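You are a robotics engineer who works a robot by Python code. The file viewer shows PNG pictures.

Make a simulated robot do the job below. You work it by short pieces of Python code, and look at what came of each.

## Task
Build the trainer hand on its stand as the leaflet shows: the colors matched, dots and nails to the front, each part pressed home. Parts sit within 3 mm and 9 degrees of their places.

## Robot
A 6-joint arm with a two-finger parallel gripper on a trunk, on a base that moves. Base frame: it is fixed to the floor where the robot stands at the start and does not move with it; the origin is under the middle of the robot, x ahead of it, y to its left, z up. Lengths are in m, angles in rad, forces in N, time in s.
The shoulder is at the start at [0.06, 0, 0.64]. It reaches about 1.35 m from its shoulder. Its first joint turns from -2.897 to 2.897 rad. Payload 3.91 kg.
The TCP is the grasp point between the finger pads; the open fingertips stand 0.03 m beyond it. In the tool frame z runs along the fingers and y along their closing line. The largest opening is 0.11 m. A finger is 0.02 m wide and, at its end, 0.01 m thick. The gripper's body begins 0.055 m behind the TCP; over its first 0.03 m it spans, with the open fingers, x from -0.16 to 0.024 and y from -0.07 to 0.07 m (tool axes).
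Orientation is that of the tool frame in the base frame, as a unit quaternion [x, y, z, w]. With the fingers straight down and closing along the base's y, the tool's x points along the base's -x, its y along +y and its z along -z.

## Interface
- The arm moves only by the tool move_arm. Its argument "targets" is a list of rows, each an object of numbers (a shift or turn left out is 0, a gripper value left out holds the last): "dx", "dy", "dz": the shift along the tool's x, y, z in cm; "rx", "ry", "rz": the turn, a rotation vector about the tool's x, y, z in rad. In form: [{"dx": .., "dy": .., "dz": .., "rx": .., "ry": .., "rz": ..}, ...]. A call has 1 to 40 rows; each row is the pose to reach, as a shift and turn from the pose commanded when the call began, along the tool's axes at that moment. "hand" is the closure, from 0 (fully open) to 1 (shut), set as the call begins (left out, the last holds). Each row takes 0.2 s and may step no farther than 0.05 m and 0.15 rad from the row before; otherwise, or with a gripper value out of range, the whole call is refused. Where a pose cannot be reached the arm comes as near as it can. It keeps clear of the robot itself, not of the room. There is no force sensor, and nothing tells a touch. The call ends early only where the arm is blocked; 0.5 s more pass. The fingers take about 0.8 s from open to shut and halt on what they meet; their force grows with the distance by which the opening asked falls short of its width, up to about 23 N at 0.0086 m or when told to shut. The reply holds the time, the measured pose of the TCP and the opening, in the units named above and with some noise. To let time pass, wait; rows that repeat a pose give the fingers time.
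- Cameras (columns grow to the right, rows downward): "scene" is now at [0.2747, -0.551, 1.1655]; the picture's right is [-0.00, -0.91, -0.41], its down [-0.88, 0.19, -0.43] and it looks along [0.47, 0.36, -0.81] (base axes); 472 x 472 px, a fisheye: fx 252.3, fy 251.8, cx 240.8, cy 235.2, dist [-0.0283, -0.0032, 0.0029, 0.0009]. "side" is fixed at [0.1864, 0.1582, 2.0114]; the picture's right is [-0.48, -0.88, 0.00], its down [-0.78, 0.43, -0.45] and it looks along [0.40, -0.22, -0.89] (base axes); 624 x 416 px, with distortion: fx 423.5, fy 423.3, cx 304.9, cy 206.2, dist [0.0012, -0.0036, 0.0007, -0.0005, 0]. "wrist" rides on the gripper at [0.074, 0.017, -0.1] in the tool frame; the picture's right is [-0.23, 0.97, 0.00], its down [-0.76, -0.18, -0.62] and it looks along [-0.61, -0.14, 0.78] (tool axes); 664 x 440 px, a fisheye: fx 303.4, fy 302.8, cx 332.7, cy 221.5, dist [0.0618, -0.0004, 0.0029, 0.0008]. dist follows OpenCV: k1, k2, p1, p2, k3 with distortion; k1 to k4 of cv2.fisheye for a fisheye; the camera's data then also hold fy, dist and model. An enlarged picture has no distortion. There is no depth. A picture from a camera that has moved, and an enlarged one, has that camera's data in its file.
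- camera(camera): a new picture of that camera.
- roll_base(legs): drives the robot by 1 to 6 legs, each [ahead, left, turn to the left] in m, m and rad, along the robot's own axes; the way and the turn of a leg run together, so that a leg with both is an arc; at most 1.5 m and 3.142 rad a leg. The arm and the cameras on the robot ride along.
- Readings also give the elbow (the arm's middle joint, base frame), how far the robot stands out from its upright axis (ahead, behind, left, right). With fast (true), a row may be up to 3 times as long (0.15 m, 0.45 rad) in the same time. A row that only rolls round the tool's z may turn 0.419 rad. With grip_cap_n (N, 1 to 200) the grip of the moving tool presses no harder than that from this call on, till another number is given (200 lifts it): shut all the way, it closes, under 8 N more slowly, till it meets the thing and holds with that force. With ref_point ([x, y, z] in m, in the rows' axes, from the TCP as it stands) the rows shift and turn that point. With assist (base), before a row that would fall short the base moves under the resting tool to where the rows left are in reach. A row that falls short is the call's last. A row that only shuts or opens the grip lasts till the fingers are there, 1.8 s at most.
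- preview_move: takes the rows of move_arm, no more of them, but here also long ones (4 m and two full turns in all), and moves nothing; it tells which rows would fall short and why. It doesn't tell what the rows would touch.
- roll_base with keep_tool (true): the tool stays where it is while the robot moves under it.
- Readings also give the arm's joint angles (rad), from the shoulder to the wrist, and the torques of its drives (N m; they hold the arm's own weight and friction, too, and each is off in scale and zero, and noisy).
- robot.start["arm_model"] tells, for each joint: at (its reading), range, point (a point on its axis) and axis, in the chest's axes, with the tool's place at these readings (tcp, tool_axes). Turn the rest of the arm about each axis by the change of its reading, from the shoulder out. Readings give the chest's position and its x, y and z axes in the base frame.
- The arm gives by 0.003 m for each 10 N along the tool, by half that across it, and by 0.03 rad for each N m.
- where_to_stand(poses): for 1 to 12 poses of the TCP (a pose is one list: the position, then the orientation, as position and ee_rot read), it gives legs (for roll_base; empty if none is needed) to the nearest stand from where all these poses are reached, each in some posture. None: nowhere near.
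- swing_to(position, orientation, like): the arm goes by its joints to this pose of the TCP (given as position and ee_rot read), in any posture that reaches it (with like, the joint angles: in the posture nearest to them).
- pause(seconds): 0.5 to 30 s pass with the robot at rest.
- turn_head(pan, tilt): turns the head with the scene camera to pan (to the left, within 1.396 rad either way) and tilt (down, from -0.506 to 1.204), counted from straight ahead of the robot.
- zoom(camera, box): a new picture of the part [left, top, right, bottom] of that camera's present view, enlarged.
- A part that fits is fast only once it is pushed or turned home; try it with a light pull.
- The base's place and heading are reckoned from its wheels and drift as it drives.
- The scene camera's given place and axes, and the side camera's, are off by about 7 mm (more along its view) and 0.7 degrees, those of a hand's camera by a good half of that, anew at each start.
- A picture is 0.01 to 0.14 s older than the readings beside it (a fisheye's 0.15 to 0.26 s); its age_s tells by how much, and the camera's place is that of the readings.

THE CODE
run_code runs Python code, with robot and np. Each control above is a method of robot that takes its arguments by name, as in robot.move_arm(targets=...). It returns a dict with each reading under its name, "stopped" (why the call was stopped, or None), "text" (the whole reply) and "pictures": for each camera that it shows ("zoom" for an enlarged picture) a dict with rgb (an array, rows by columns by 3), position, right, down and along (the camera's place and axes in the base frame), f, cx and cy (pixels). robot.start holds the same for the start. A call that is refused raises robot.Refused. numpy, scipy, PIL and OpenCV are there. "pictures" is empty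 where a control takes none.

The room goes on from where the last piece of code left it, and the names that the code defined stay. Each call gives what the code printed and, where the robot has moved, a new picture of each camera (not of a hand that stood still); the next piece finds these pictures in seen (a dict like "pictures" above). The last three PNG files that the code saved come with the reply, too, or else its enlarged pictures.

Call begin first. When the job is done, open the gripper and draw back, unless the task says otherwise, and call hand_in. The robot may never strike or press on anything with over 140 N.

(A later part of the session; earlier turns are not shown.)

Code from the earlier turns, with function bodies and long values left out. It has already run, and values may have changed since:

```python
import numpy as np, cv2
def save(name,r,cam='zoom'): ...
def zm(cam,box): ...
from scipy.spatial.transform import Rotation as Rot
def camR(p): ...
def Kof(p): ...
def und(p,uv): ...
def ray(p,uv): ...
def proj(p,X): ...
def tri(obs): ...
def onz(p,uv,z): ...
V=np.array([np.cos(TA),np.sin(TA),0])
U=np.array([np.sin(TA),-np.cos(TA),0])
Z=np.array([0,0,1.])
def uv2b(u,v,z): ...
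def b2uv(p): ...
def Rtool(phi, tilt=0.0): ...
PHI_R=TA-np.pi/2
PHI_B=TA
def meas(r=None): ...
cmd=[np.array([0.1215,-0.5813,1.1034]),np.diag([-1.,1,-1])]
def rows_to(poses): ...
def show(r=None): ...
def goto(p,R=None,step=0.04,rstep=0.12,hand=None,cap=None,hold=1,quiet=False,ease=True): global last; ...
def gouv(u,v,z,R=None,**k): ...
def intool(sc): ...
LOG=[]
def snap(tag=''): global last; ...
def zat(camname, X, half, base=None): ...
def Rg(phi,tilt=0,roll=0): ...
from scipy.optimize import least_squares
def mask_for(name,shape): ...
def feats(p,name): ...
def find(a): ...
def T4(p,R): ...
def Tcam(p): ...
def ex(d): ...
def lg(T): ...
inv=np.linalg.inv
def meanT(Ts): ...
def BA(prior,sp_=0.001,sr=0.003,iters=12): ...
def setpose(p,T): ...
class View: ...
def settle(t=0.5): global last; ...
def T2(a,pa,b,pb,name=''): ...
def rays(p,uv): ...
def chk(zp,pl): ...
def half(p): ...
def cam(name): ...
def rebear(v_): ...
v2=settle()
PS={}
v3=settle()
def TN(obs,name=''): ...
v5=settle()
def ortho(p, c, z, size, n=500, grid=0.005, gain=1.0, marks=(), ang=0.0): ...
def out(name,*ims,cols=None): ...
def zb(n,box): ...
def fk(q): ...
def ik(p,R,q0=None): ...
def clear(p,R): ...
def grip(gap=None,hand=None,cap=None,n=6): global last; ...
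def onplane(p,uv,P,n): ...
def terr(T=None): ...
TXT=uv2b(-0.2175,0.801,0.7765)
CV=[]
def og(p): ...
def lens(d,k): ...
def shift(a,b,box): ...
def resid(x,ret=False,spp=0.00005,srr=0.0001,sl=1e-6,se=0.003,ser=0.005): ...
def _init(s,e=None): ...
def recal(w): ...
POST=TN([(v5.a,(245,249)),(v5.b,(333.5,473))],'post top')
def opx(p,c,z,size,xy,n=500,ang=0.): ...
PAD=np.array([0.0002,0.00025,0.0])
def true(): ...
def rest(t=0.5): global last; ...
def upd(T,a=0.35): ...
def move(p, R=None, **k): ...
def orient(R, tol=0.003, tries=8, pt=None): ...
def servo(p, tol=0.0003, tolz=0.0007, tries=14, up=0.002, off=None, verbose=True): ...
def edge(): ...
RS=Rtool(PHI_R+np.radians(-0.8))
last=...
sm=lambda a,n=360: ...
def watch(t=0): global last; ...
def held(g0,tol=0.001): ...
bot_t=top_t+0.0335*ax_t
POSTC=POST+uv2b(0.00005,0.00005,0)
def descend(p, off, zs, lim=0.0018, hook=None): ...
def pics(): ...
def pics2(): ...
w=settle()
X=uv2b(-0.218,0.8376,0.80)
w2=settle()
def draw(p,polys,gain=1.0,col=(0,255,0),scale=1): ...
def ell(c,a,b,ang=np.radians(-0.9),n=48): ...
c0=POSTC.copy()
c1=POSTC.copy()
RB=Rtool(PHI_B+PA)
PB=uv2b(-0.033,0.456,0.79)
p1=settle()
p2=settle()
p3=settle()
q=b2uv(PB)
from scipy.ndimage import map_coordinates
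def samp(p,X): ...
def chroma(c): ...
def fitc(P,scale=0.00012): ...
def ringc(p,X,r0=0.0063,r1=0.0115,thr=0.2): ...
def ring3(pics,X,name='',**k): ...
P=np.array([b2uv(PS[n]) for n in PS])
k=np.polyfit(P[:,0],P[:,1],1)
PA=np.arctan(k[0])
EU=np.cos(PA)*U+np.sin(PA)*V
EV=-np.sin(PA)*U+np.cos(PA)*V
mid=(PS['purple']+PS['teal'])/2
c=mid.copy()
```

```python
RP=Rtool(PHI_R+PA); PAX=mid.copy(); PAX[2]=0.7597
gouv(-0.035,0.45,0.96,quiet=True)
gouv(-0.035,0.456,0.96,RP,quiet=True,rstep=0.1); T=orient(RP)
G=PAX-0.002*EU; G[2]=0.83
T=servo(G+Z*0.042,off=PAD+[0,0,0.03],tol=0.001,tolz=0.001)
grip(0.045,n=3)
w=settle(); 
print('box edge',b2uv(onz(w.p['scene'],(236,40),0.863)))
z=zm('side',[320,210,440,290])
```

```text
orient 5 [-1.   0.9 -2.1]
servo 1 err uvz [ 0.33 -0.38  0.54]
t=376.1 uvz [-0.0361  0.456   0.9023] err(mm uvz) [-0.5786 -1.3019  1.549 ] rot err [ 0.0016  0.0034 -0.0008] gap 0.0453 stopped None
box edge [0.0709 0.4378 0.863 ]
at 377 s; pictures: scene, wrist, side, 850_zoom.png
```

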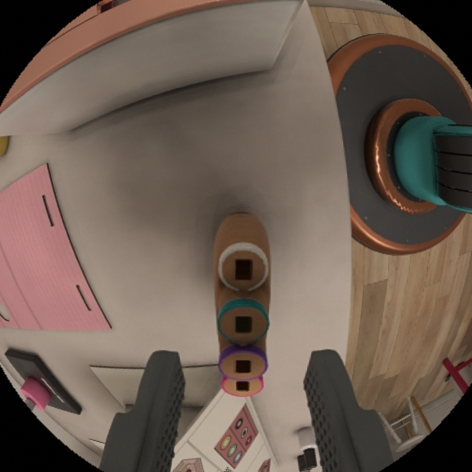

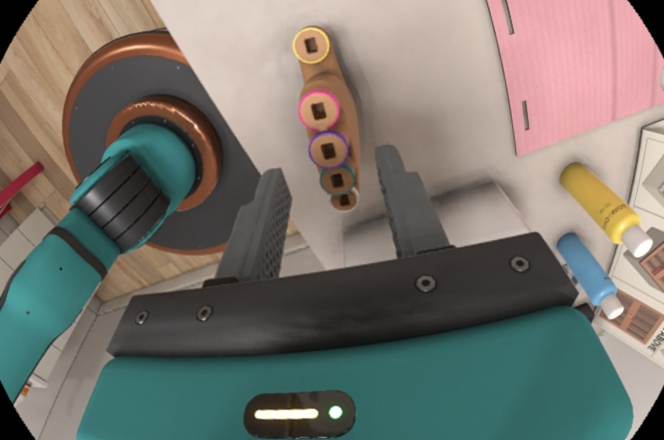

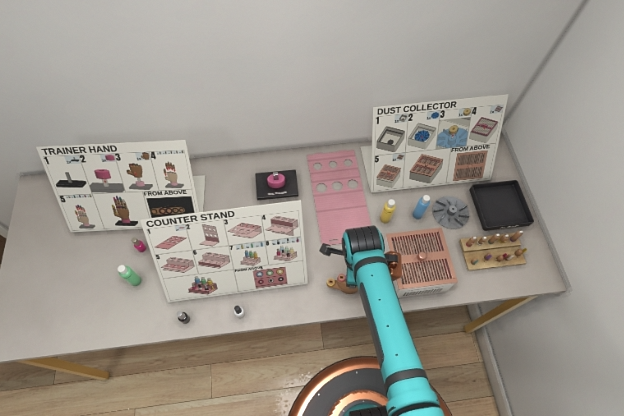

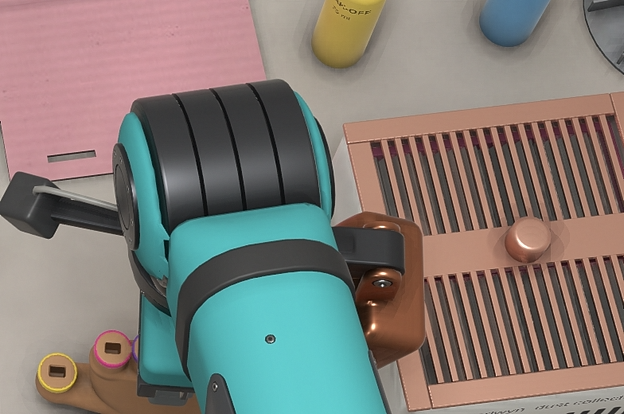

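```python
for e in LOG:
    r=e['r']; p,R=meas(r); x,y,h=r['robot x, y, heading']; so=r['stands out']; o=np.array([x,y,0])
    for d,s in((np.array([np.cos(h),np.sin(h),0]),so[0]),(np.array([np.sin(h),-np.cos(h),0]),so[3])):
        if s>0.31 and (R.T@d)[0]<-0.5: print((R.T@d).round(2),round(s-(p-o)@d,3))
TN([(w.p['scene'],(0,108)),(v3.p['scene'],(84,69))],'box corner')
TN([(v2.p['scene'],(66,125)),(v3.p['scene'],(84,69))],'box corner'); TN([(v2.p['scene'],(333,110)),(v3.p['scene'],(283,46))],'box corner')
```

```text
[-0.93  0.37  0.  ] 0.113
[-0.93  0.37  0.  ] 0.113
[-0.93  0.37  0.  ] 0.114
[-0.93  0.37  0.  ] 0.114
[-0.87  0.37  0.32] 0.077
[-0.89  0.37 -0.27] 0.137
[-0.93  0.36 -0.11] 0.124
[-0.93  0.36  0.11] 0.103
[-0.92 -0.4   0.  ] 0.114
[-0.93  0.38 -0.  ] 0.121
[-0.87  0.38  0.31] 0.084
[-0.9   0.32 -0.3 ] 0.144
[-0.91 -0.41  0.  ] 0.12
[-0.93  0.37 -0.01] 0.12
[-0.93  0.38  0.  ] 0.114
box corner [124.5 619.3 797.8] [7.59 7.59]
box corner [ 89.3 576.6 859.8] [0.77 0.77]
box corner [ 88.3 408.8 865. ] [0.47 0.47]
at 377 s; pictures: none, as the robot has not moved
```

```python
move(G+Z*0.033,step=0.006)
T=servo(G,off=PAD+[0,0,0.03],tol=0.0004,tolz=0.001,tries=8)
grip(hand=1,cap=15,n=8); g0=last['finger_gap']
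def palm_pose(w,guess,names=('white','teal','purple','pink')):
    w.a=w.zs('scene',guess['teal'],0.06); w.b=w.zs('wrist',(guess['purple']+guess['pink'])/2,0.11)
    return w
fr=[];fs=[]
def pics2(): fr.append(zb('wrist',[220,70,440,290])); fs.append(zb('scene',[120,230,360,470]))
pics2(); w0=View()
goto(cmd[0]+Z*0.005,step=0.002,quiet=True); rest(); pics2(); print(last['finger_gap']); rest(3); pics2(); print(last['finger_gap'])
out('o0.png',*[sm(a,480) for a in fr+fs],cols=len(fr))
```

```text
servo 1 err uvz [-0.12 -0.08  0.11]
t=384.7 uvz [-0.0359  0.4558  0.8604] err(mm uvz) [-0.5549 -1.6566  1.875 ] rot err [ 0.0016  0.0034 -0.0008] gap 0.0245 stopped None
0.0245
0.0245
at 390 s; pictures: scene, wrist, side, o0.png
```

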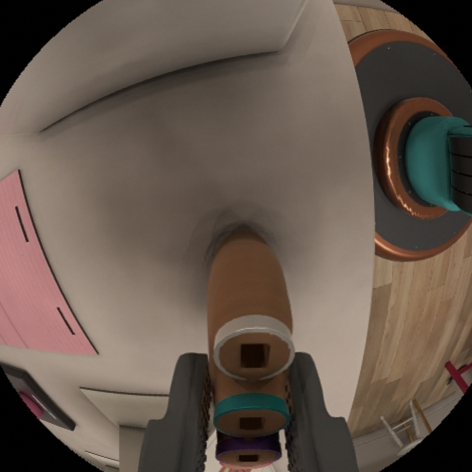

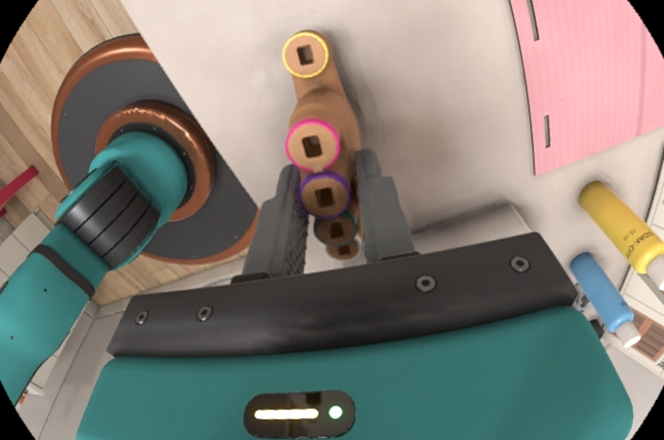

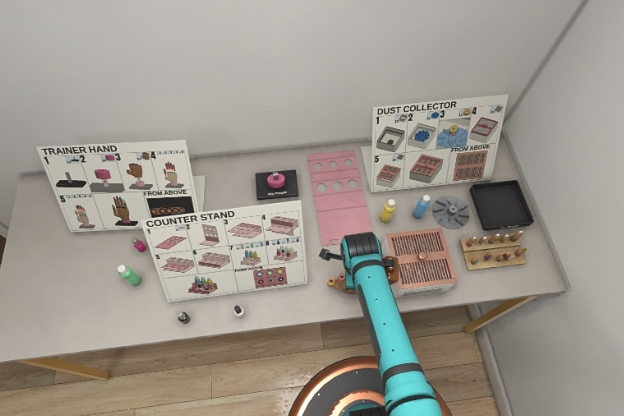

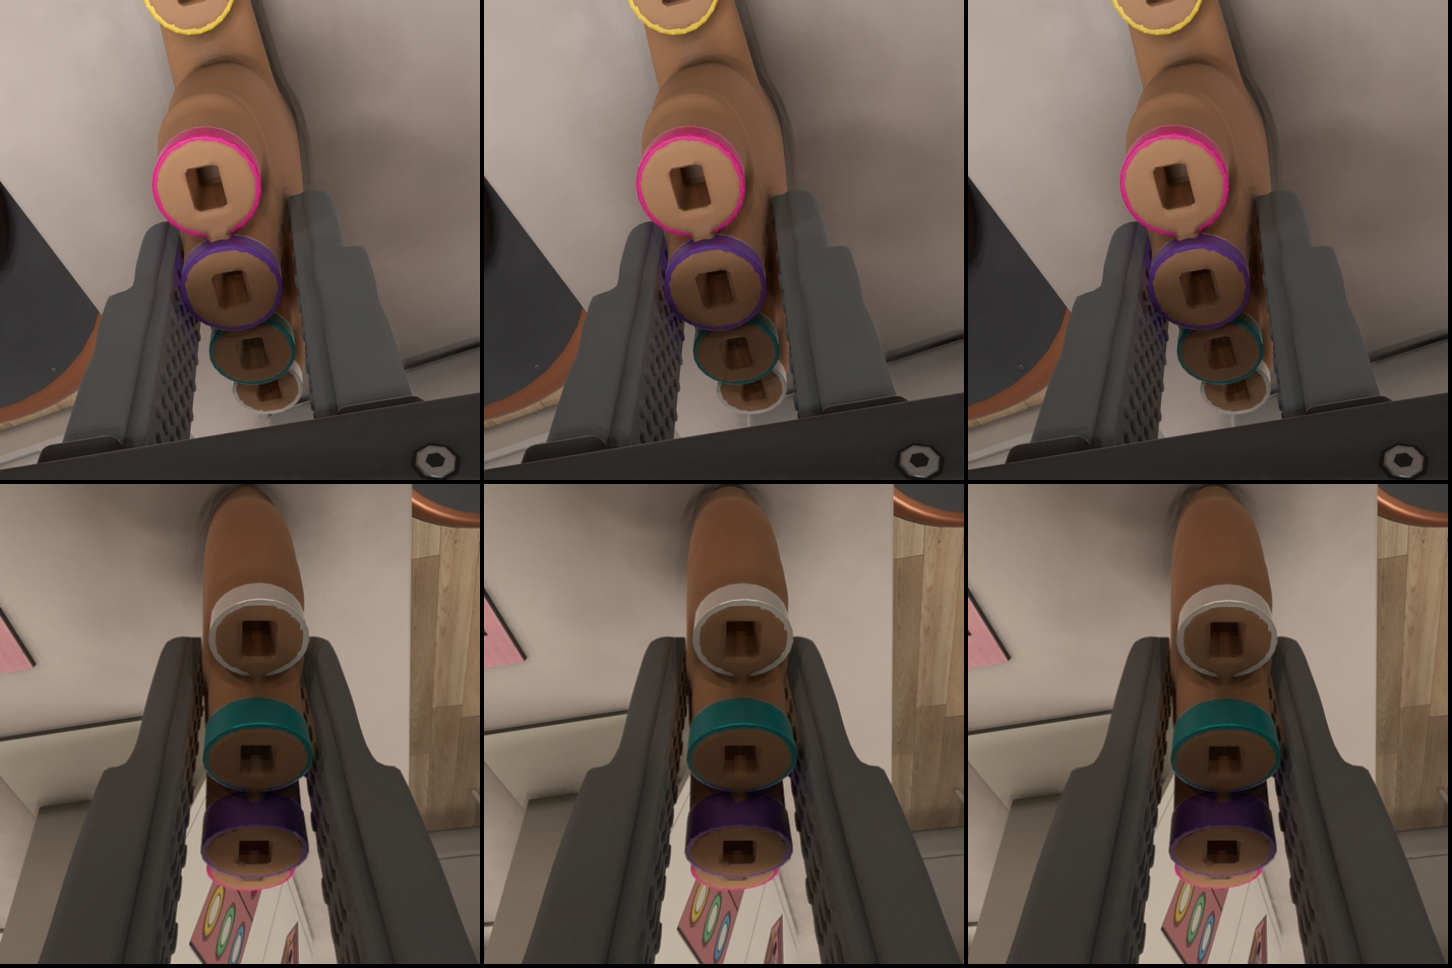

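```python
TP0=T4(PAX,np.array([EU,EV,Z]).T); PM={n:(inv(TP0)@np.r_[PS[n],1])[:3] for n in PS}
def ap(T,x): return T[:3,:3]@np.array(x)+T[:3,3]
def fit_palm(w,Tg,use=(('wrist','yellow'),('wrist','pink'),('wrist','purple'),('wrist','teal'),('scene','white'),('scene','teal')),verbose=True):
    pics={k:w.zs(k[0],ap(Tg,PM[k[1]]),0.035) for k in use}; T=Tg.copy()
    for it in range(3):
        ob=[]
        for k,p in pics.items():
            c,r,inl=ringc(p,ap(T,PM[k[1]])); ob.append((k,)+ray(p,proj(p,c)[0])+(r,inl))
        f=lambda d:np.concatenate([np.cross(ap(T@ex(d),PM[k[1]])-o,dd)*(inl>0.4) for k,o,dd,r,inl in ob])
        s=least_squares(f,np.zeros(6),x_scale=1e-3); res=np.linalg.norm(s.fun.reshape(-1,3),axis=1); T=T@ex(s.x)
    if verbose: print('res',(res*1000).round(2),'inl',[float(round(o[4],2)) for o in ob],'r',[float(round(o[3]*1000,2)) for o in ob])
    return T
UVM=np.array([U,V,Z]).T
def desc(T): return np.r_[b2uv(T[:3,3])*1000,np.degrees(Rot.from_matrix(UVM.T@T[:3,:3]).as_euler('zyx'))[::-1]].round(2)
w=View(); Tp=fit_palm(w,w.T@inv(w0.T)@TP0); print(desc(Tp)); GP=inv(w.T)@Tp
goto(cmd[0]+Z*0.015,step=0.004,quiet=True); held(g0)
gouv(-0.03,0.52,0.88,RS,step=0.008,rstep=0.03,quiet=True); held(g0)
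w=settle(); Tp=fit_palm(w,w.T@GP); print(desc(Tp),(lg(inv(GP)@inv(w.T)@Tp)*1000).round(2)); GP=inv(w.T)@Tp
```

```text
res [0.   0.02 0.02 0.03 0.02 0.01] inl [0.98, 0.9, 0.98, 0.83, 0.92, 0.92] r [9.91, 9.14, 9.23, 8.82, 8.04, 8.71]
[-32.35 456.41 764.35   0.22  -0.53 -12.24]
res [0.02 0.09 0.08 0.13 0.05 0.  ] inl [0.99, 0.8, 0.78, 0.77, 0.59, 0.28] r [9.96, 9.22, 9.47, 8.96, 7.68, 7.99]
[-21.42 518.   780.54   0.36  -4.8   -1.41] [  5.25   0.47  -0.4    5.57 -73.02   3.74]
at 394 s; pictures: scene, wrist, side, 892_zoom.png, 893_zoom.png, 894_zoom.png
```

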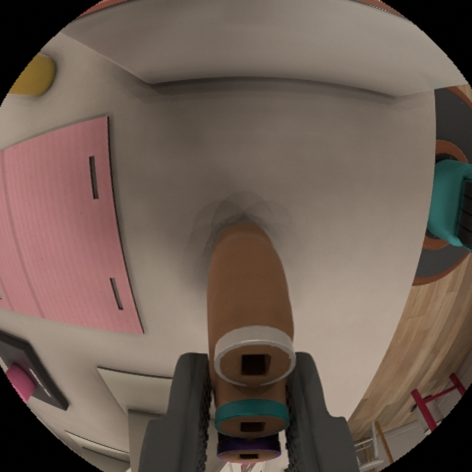

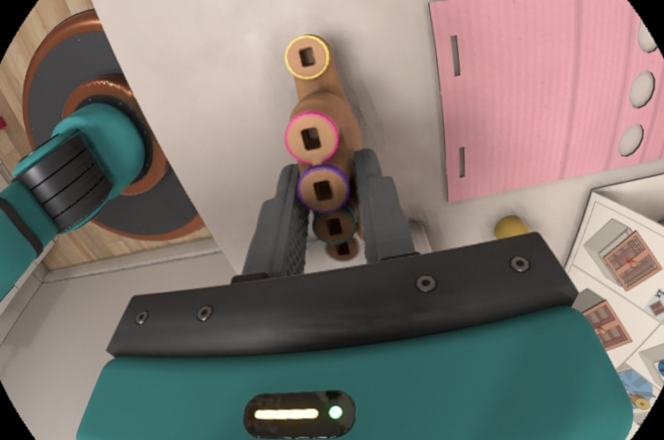

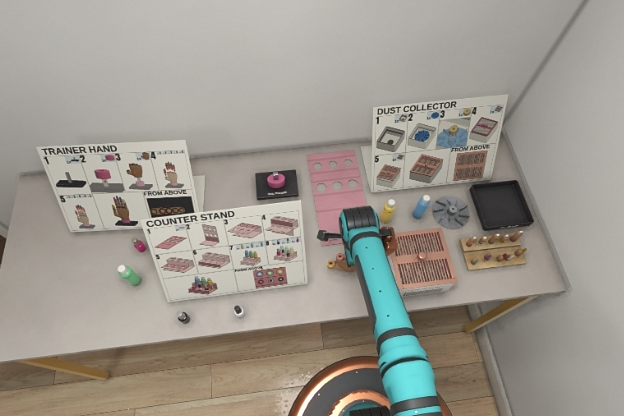

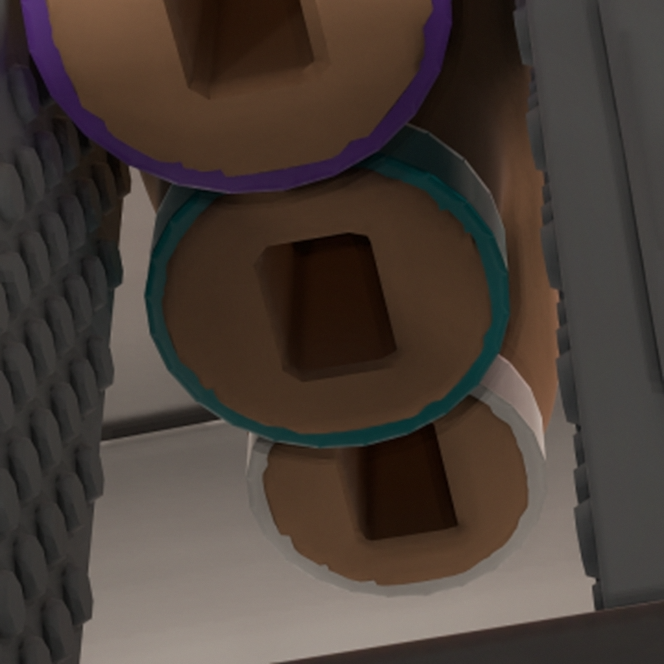

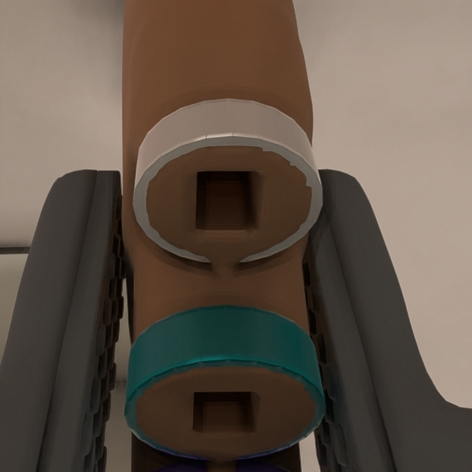

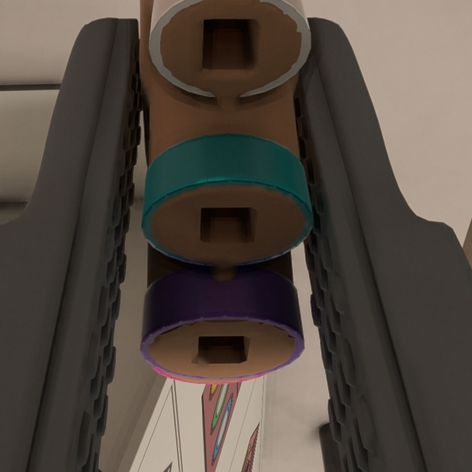

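```python
SA=np.radians(-0.9); RSTAND=UVM@Rot.from_euler('z',SA).as_matrix()
rest(2); w=View(); Tp=fit_palm(w,w.T@GP); print(desc(Tp)); GP=inv(w.T)@Tp
def carry_to(Tpart,G,**k):
    T=true(); Tt=Tpart@inv(G); dR=T[:3,:3]@cmd[1].T
    move(Tt[:3,3],dR.T@Tt[:3,:3],**k); return rest()
carry_to(T4(uv2b(-0.025,0.518,0.766),RSTAND),GP,step=0.003,rstep=0.015)
w=View(); Tp=fit_palm(w,w.T@GP); print(desc(Tp)); GP=inv(w.T)@Tp
```

```text
res [0.03 0.09 0.1  0.14 0.05 0.  ] inl [0.99, 0.81, 0.77, 0.77, 0.55, 0.26] r [9.97, 9.23, 9.47, 8.95, 7.66, 7.71]
[-21.18 517.94 780.47   0.37  -4.97  -1.39]
res [0.01 0.03 0.04 0.04 0.02 0.  ] inl [1.0, 0.9, 0.89, 0.88, 0.69, 0.32] r [9.96, 9.18, 9.35, 8.92, 7.75, 8.14]
[-20.47 517.67 765.63  -0.01  -3.23  -1.01]
at 399 s; pictures: scene, wrist, side, 915_zoom.png, 916_zoom.png, 917_zoom.png
```

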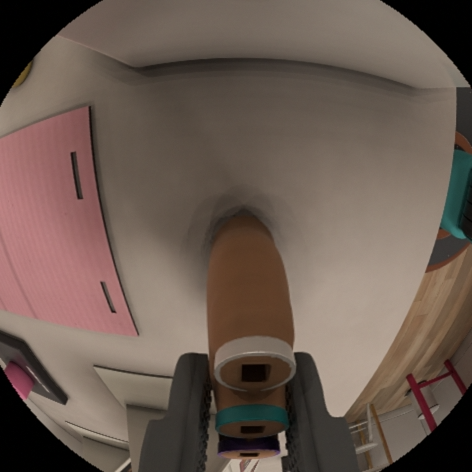

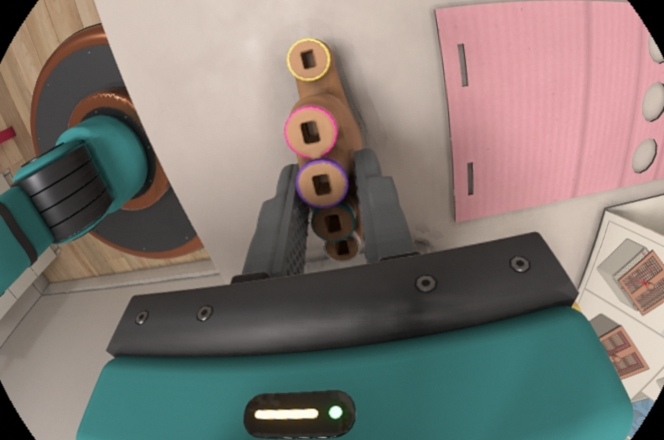

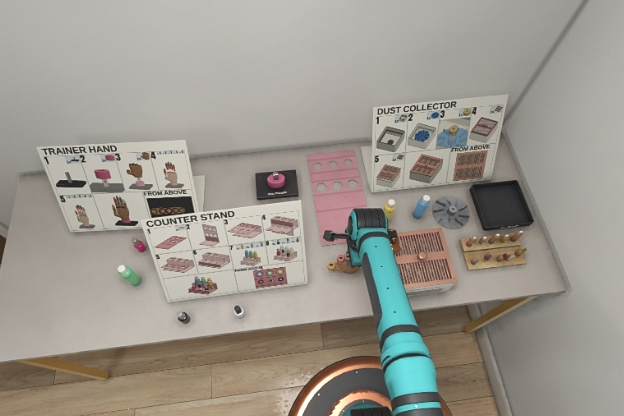

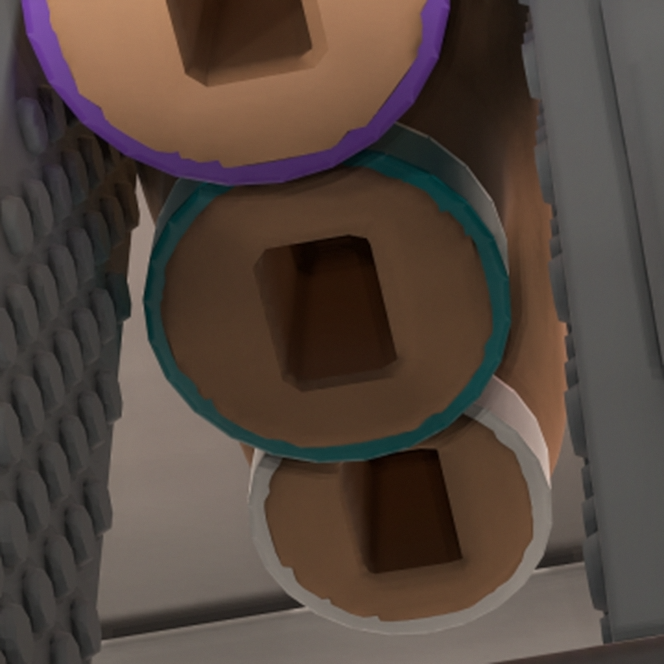

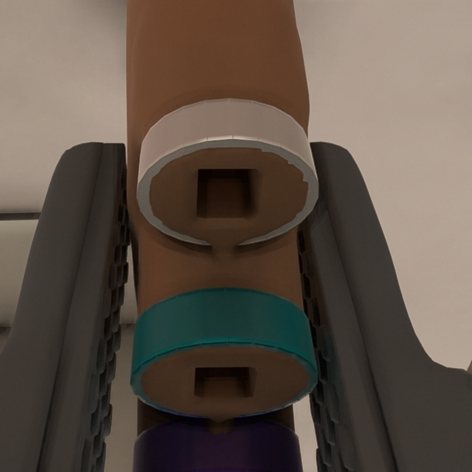

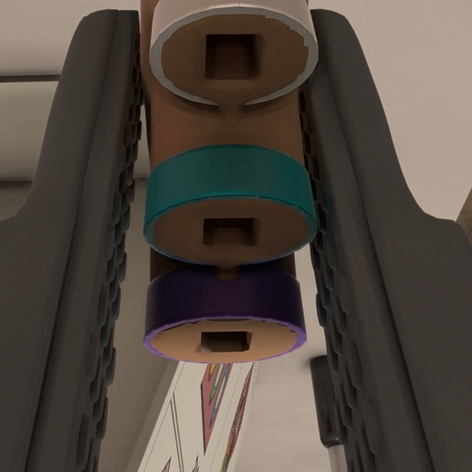

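```python
goto(cmd[0]-Z*0.004,step=0.001,quiet=True)
goto(cmd[0]-Z*0.0028+U*0.0035,step=0.001,quiet=True); rest()
w=View(); Tp=fit_palm(w,T4(uv2b(-0.0205,0.5177,0.7597),RSTAND)); print(desc(Tp),terr())
assert Tp[2,3]<0.7608
grip(0.04,n=6)
goto(cmd[0]+Z*0.04,RS,step=0.006,rstep=0.02,quiet=True)
w=settle(); Tp=fit_palm(w,Tp); print(desc(Tp))
```

```text
res [0.   0.01 0.02 0.03 0.01 0.02] inl [0.98, 0.9, 0.99, 0.88, 0.92, 0.91] r [9.92, 9.12, 9.22, 8.84, 8.05, 8.74]
[-20.43 518.22 760.11   0.04  -0.36  -1.16] [ 0.81 -0.94  2.62 -2.16  0.27 -2.57]
t=404.0 uvz [-0.0205  0.5186  0.8609] err(mm uvz) [ 0.6677 -1.1815  2.2449] rot err [ 0.0002  0.002  -0.0032] gap 0.0397 stopped None
res [0.   0.02 0.01 0.02 0.03 0.02] inl [0.98, 0.91, 1.0, 0.91, 0.92, 0.92] r [9.89, 9.12, 9.2, 8.8, 8.09, 8.8]
[-20.49 518.1  759.9    0.07  -0.03  -1.16]
at 407 s; pictures: scene, wrist, side, 940_zoom.png, 941_zoom.png, 942_zoom.png
```

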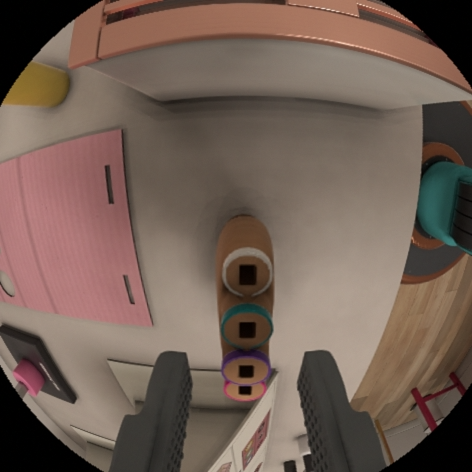

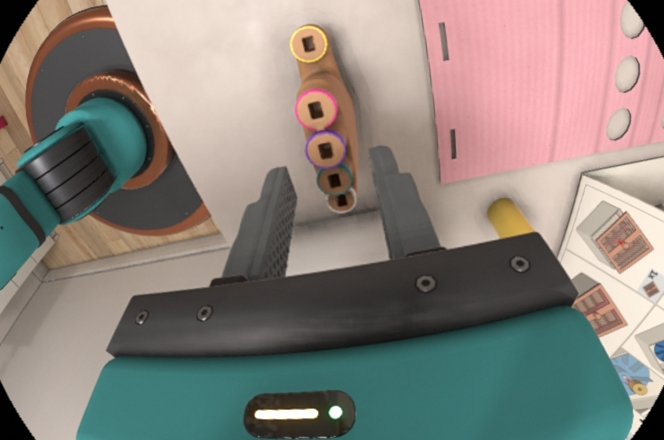

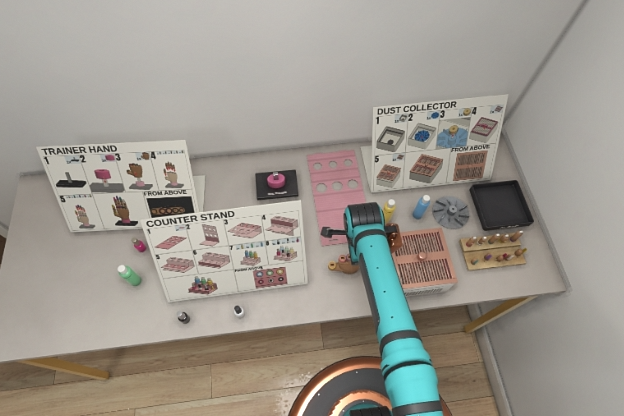

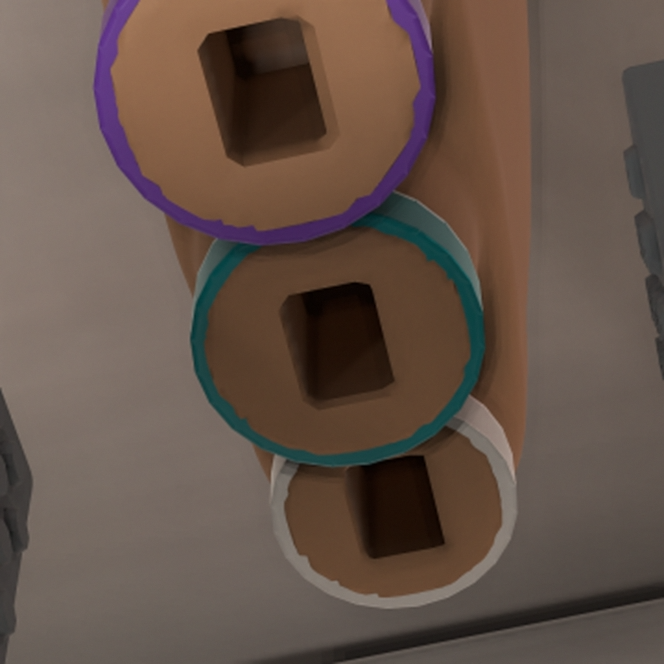

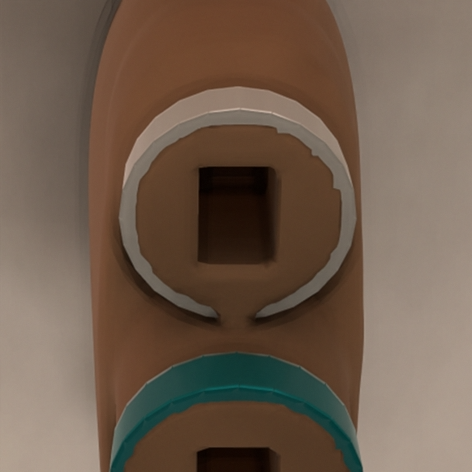

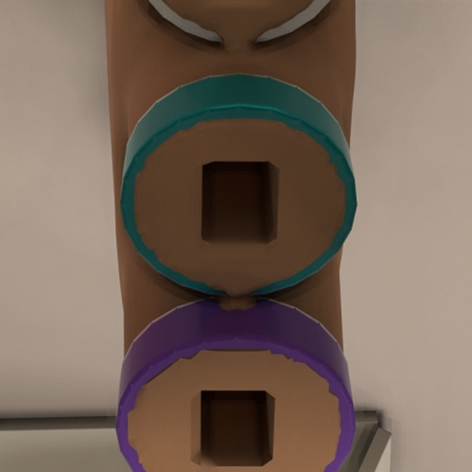

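```python
n_=663
for uv in((800-476,277),(720-476,290)): print('shoulder',(inv(TP0)@np.r_[onplane(p3.b,(n_-uv[0],n_-uv[1]),PAX-0.011*EV,EV),1])[:3]*1000)
RP=Rtool(PHI_R+np.radians(-1.16)); goto(cmd[0],RP,quiet=True); T=orient(RP)
G=ap(Tp,PM['purple']+[0.001,0,-0.014])
T=servo(G+Z*0.018,off=PAD+[0,0,0.03],tol=0.001,tolz=0.001)
T=servo(G,off=PAD+[0,0,0.03],tol=0.0004,tolz=0.0007,tries=8)
grip(hand=1,cap=20,n=8); g0=last['finger_gap']
USE=(('wrist','yellow'),('wrist','pink'),('wrist','purple'),('wrist','teal'),('scene','white'),('scene','teal'))
def palm_now(G_):
    w=View(); Tp=fit_palm(w,w.T@G_,verbose=False); Gn=inv(w.T)@Tp; print(desc(Tp),'shift in grip',(lg(inv(G_)@Gn)*1000).round(1),last['finger_gap']); return Gn
GP=palm_now(inv(true())@Tp)
goto(cmd[0]+Z*0.006,step=0.002,quiet=True); rest(); GP=palm_now(GP)
for d in(0.02,-0.02,0.03):
    goto(cmd[0]+V*d,step=0.008,quiet=True); rest(); GP=palm_now(GP)
out('o0.png',zb('wrist',[220,70,440,290]),zb('scene',[120,230,360,470]))
```

```text
shoulder [ -2.6189 -11.      83.2126]
shoulder [-19.2565 -11.      84.0269]
orient 3 [ 0.5  0.2 -1.9]
servo 0 err uvz [-0.36 -0.38 -0.04]
servo 7 err uvz [ 0.03 -0.01  0.06]
t=429.6 uvz [-0.0298  0.517   0.879 ] err(mm uvz) [ 0.1162 -1.6719  0.7351] rot err [0.0022 0.0008 0.0004] gap 0.0193 stopped None
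[-20.49 518.21 759.89   0.16  -0.04  -1.16] shift in grip [-0.   0.1 -0.   1.6 -0.1  0.1] 0.0193
[-20.22 517.69 764.71   0.12  -0.04  -1.17] shift in grip [ 0.  -0.   0.  -0.3 -0.1 -0.2] 0.0193
[-20.81 538.11 765.21   0.12  -0.03  -1.17] shift in grip [-0. -0.  0. -0.  0.  0.] 0.0193
[-20.19 517.03 765.71   0.11  -0.04  -1.17] shift in grip [ 0.  -0.  -0.  -0.1 -0.  -0. ] 0.0193
[-20.35 547.2  766.21   0.1   -0.03  -1.17] shift in grip [-0.  -0.  -0.  -0.2  0.  -0.1] 0.0193
at 438 s; pictures: scene, wrist, side, o0.png
```

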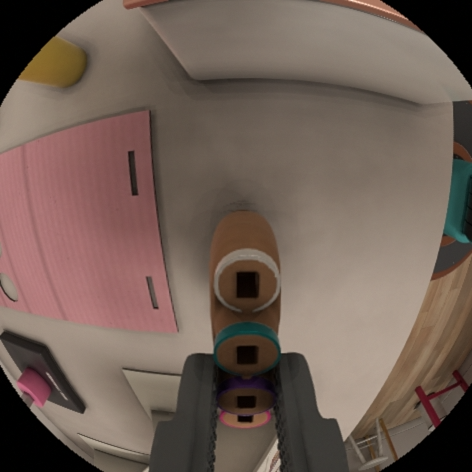

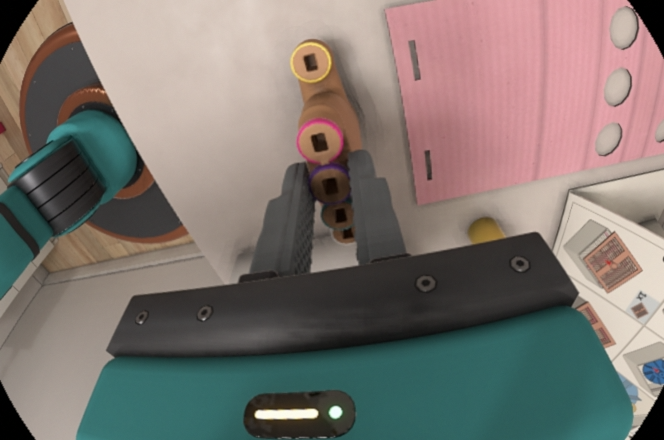

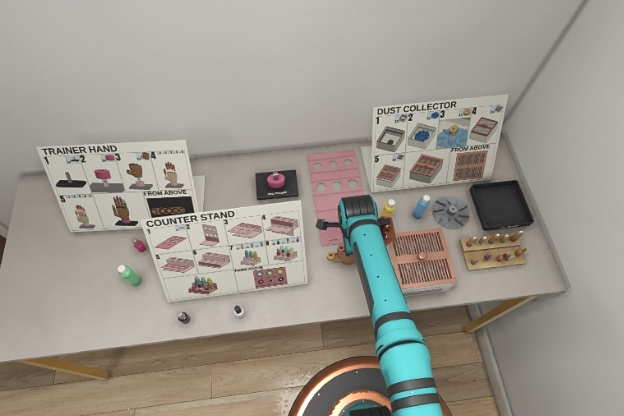

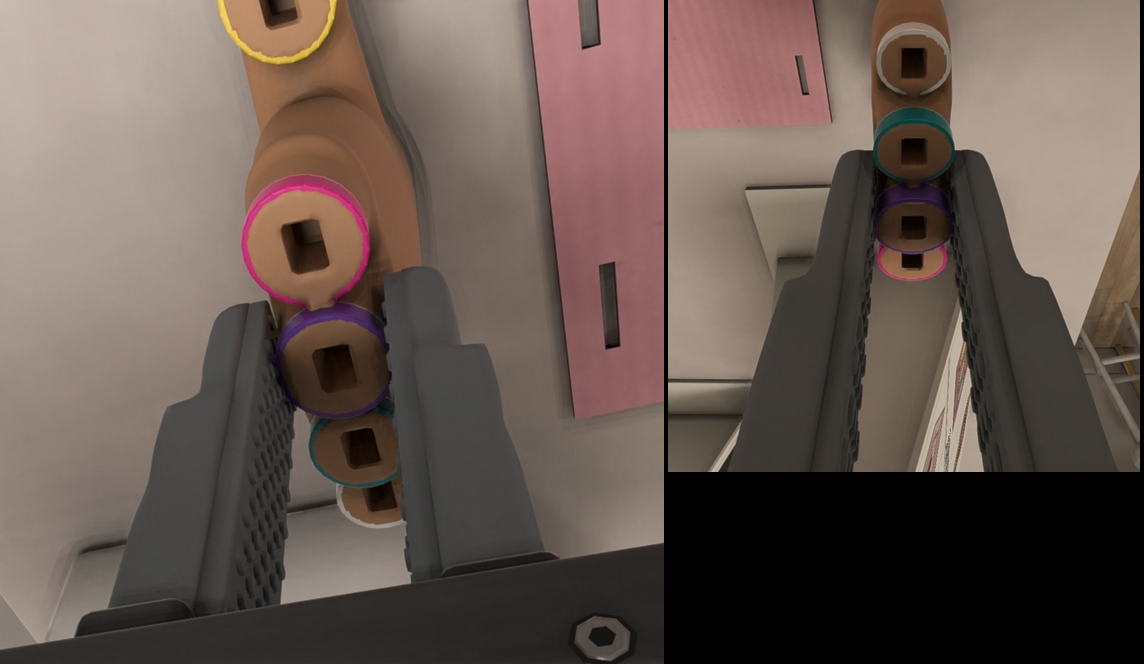

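```python
gouv(-0.03,0.56,0.897,step=0.005,quiet=True); held(g0)
gouv(-0.04,0.70,0.897,step=0.01,quiet=True); held(g0)
gouv(-0.075,0.76,0.897,step=0.01,quiet=True); held(g0)
gouv(-0.075,0.838,0.897,step=0.01,quiet=True); held(g0); rest(); GP=palm_now(GP)
gouv(-0.075,0.838,0.975,step=0.008,quiet=True); held(g0)
w=settle(); qp=b2uv(POST); w.c=w.zs('wrist',POST,0.04); 
gouv(-0.228,0.838,0.975,step=0.01,quiet=True); held(g0); rest(); GP=palm_now(GP)
Rt=(T4(POSTC,RSTAND)@inv(GP))[:3,:3]; T=orient(Rt,tol=0.0022); GP=palm_now(GP)
out('o1.png',ortho(v5.c,qp,qp[2],0.03),ortho(CV[-1].p['wrist'],qp,qp[2],0.03),ortho(w2.a,qp,qp[2],0.03))
```

```text
[-66.72 835.93 778.64   0.08  -0.01  -1.17] shift in grip [ 0.  -0.  -0.  -0.1 -0.1  0. ] 0.0193
[-218.72  836.36  856.71    0.08   -0.05   -1.17] shift in grip [ 0.  -0.  -0.  -0.2 -0.1 -0.1] 0.0193
orient 1 [-1.1 -0.4  0.2]
[-219.62  836.41  856.73   -0.05   -0.02   -0.89] shift in grip [-0.   0.   0.   0.1  0.  -0.1] 0.0193
at 459 s; pictures: scene, wrist, side, o1.png
```

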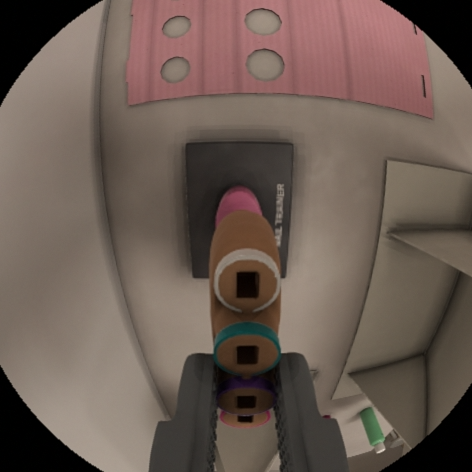

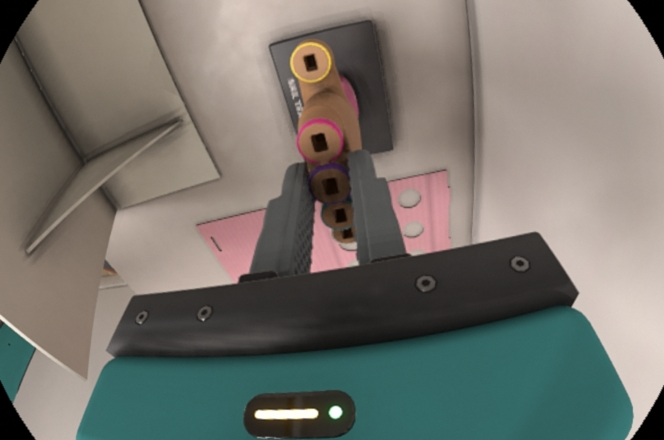

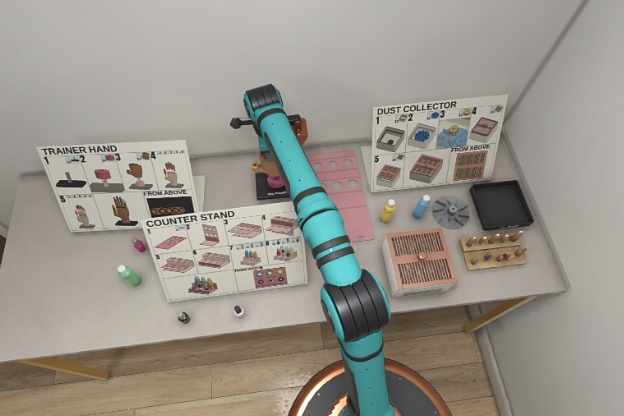

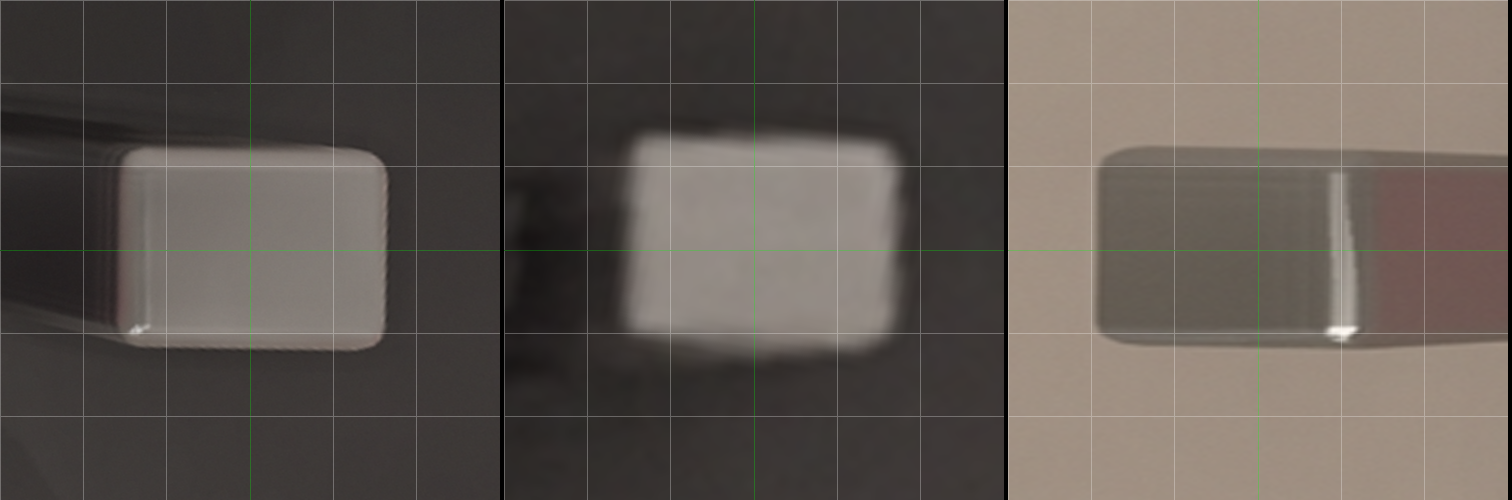

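```python
PC=POSTC+uv2b(0.0001,0.0001,0); off=GP[:3,3]
T=servo(PC+Z*0.007,off=off,tol=0.001,tolz=0.001)
T=servo(PC+Z*0.0022,off=off,tol=0.0004,tolz=0.0008,tries=20)
ok=descend(PC,off,[-0.001,-0.0035,-0.007],lim=0.002); GP2=palm_now(GP)
if ok:
    ok=descend(PC,off,[-0.013,-0.019,-0.023,-0.026,-0.028,-0.030,-0.032],lim=0.0025); GP2=palm_now(GP)
out('o0.png',zb('wrist',[220,20,440,240]),zb('scene',[150,150,350,350]))
```

```text
servo 0 err uvz [ 0.44 -0.23 -0.11]
servo 3 err uvz [-0.15  0.2   0.09]
aim -1.0 at [-0.09  0.32 -0.91] lag 0.09 gap 0.0193 [-46.64 -24.58  -0.47  -0.03  -0.01]
aim -3.5 at [-0.04 -0.13 -2.93] lag 0.57 gap 0.0193 [-46.62 -24.24  -0.25   0.17  -0.16]
aim -7.0 at [ 0.02 -0.25 -6.28] lag 0.72 gap 0.0193 [-46.1  -23.32  -0.18   0.56  -0.03]
[-217.81  837.7   834.63    0.54   -0.04   -0.88] shift in grip [ 0.   0.2 -0.   2.2 -0.5  0.1] 0.0193
aim -13.0 at [ -0.13  -0.52 -12.14] lag 0.85 gap 0.0193 [-46.73 -23.9   -0.1    0.25   0.07]
aim -19.0 at [ -0.45   0.07 -19.94] lag -0.94 gap 0.0193 [-46.71 -24.31  -0.26  -0.17  -0.08]
aim -23.0 at [ -0.63   0.13 -23.22] lag -0.24 gap 0.0193 [-45.83 -24.13  -0.15  -0.14   0.02]
aim -26.0 at [ -1.1    0.15 -25.27] lag 0.76 gap 0.0193 [-46.8  -24.05  -0.26  -0.12  -0.15]
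aim -28.0 at [ -0.31  -0.18 -28.58] lag -0.55 gap 0.0193 [-46.77 -25.36  -0.44  -0.43   0.07]
aim -30.0 at [ -0.3   -0.14 -28.58] lag 1.42 gap 0.0193 [-42.7  -21.8   -0.58  -0.26  -0.04]
aim -32.0 at [ -0.27  -0.11 -28.6 ] lag 3.40 gap 0.0193 [-39.4  -19.06  -0.61  -0.14   0.05]
[-217.76  837.8   812.31    0.11   -0.06   -0.89] shift in grip [ 0.4  0.2 -0.   2.2 -3.9 -0.3] 0.0193
at 481 s; pictures: scene, wrist, side, o0.png
```

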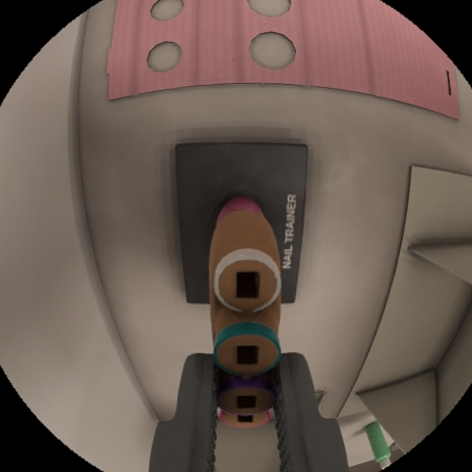

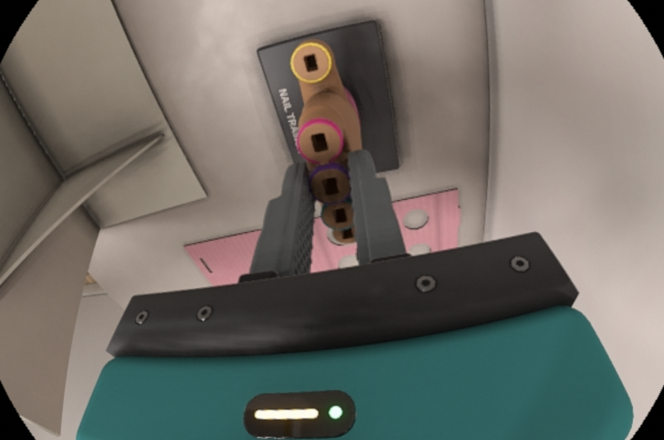

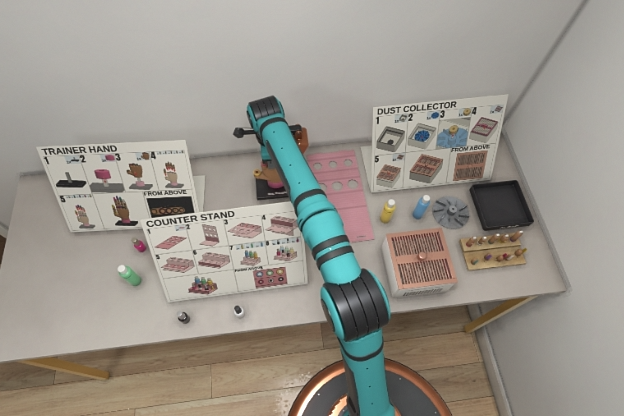

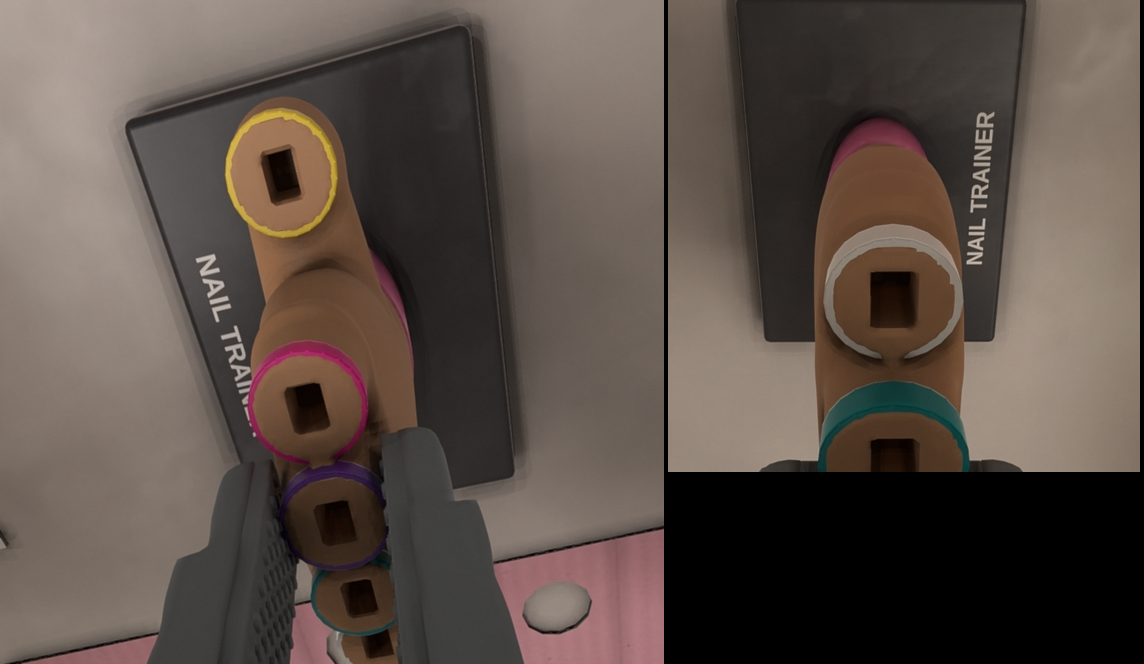

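```python
def stand_shift():
    w=View(); p=w.zs('scene',TXT,0.09); qq=b2uv(TXT)
    f=lambda p:(lambda g_:cv2.GaussianBlur(g_,(0,0),1.5)-cv2.GaussianBlur(g_,(0,0),14))(cv2.cvtColor(ortho(p,qq,0.7781,0.08,n=640,grid=0),cv2.COLOR_RGB2GRAY).astype(np.float32))
    a_,b_=f(CV[8].a),f(p); o=[]
    for x in(330,490):
        m=cv2.matchTemplate(b_[250:400,x-110:x+110],a_[290:360,x-70:x+70],cv2.TM_CCOEFF_NORMED); _,mx,_,(dx,dy)=cv2.minMaxLoc(m); o.append(((dx-40)/8,-(dy-40)/8,round(mx,2)))
    print('stand text shift mm',o)
descend(PC,off,[-0.035,-0.038],lim=0.03); GP2=palm_now(GP2); stand_shift()
descend(PC,off,[-0.029,-0.027],lim=0.03); GP2=palm_now(GP2); stand_shift()
descend(PC,off,[-0.025],lim=0.03); GP2=palm_now(GP2); stand_shift()
```

```text
aim -35.0 at [ -0.21   0.09 -28.6 ] lag 6.39 gap 0.0193 [-33.71 -15.47  -0.49  -0.22   0.11]
aim -38.0 at [ -0.01   0.25 -28.65] lag 9.32 gap 0.0193 [-28.81 -12.53   0.26  -0.29  -0.05]
[-217.7   837.75  812.32    0.09   -0.08   -0.89] shift in grip [-0.2 -0.4  0.1 -4.4  2.   0.4] 0.0193
stand text shift mm [(0.125, -0.125, 1.0), (0.125, -0.125, 0.99)]
aim -29.0 at [ -0.02   0.25 -28.67] lag 0.33 gap 0.0193 [-43.58 -20.62   0.17   0.39  -0.05]
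aim -27.0 at [  0.02   0.15 -28.67] lag -1.67 gap 0.0193 [-48.72 -24.1    0.36   0.29   0.04]
[-217.73  837.74  812.32    0.11   -0.06   -0.9 ] shift in grip [-0.1  0.1  0.   0.9  0.6 -0.2] 0.0193
stand text shift mm [(0.125, -0.125, 0.99), (0.0, -0.125, 0.99)]
aim -25.0 at [  0.05   0.18 -28.7 ] lag -3.70 gap 0.0193 [-52.2  -27.07   0.06   0.38  -0.04]
[-217.76  837.83  812.28    0.12   -0.06   -0.89] shift in grip [-0.   0.1 -0.   0.5  0.5  0.1] 0.0193
stand text shift mm [(0.0, 0.0, 0.99), (0.0, 0.0, 0.99)]
at 488 s; pictures: scene, wrist, side, 1224_zoom.png, 1225_zoom.png, 1228_zoom.png
```

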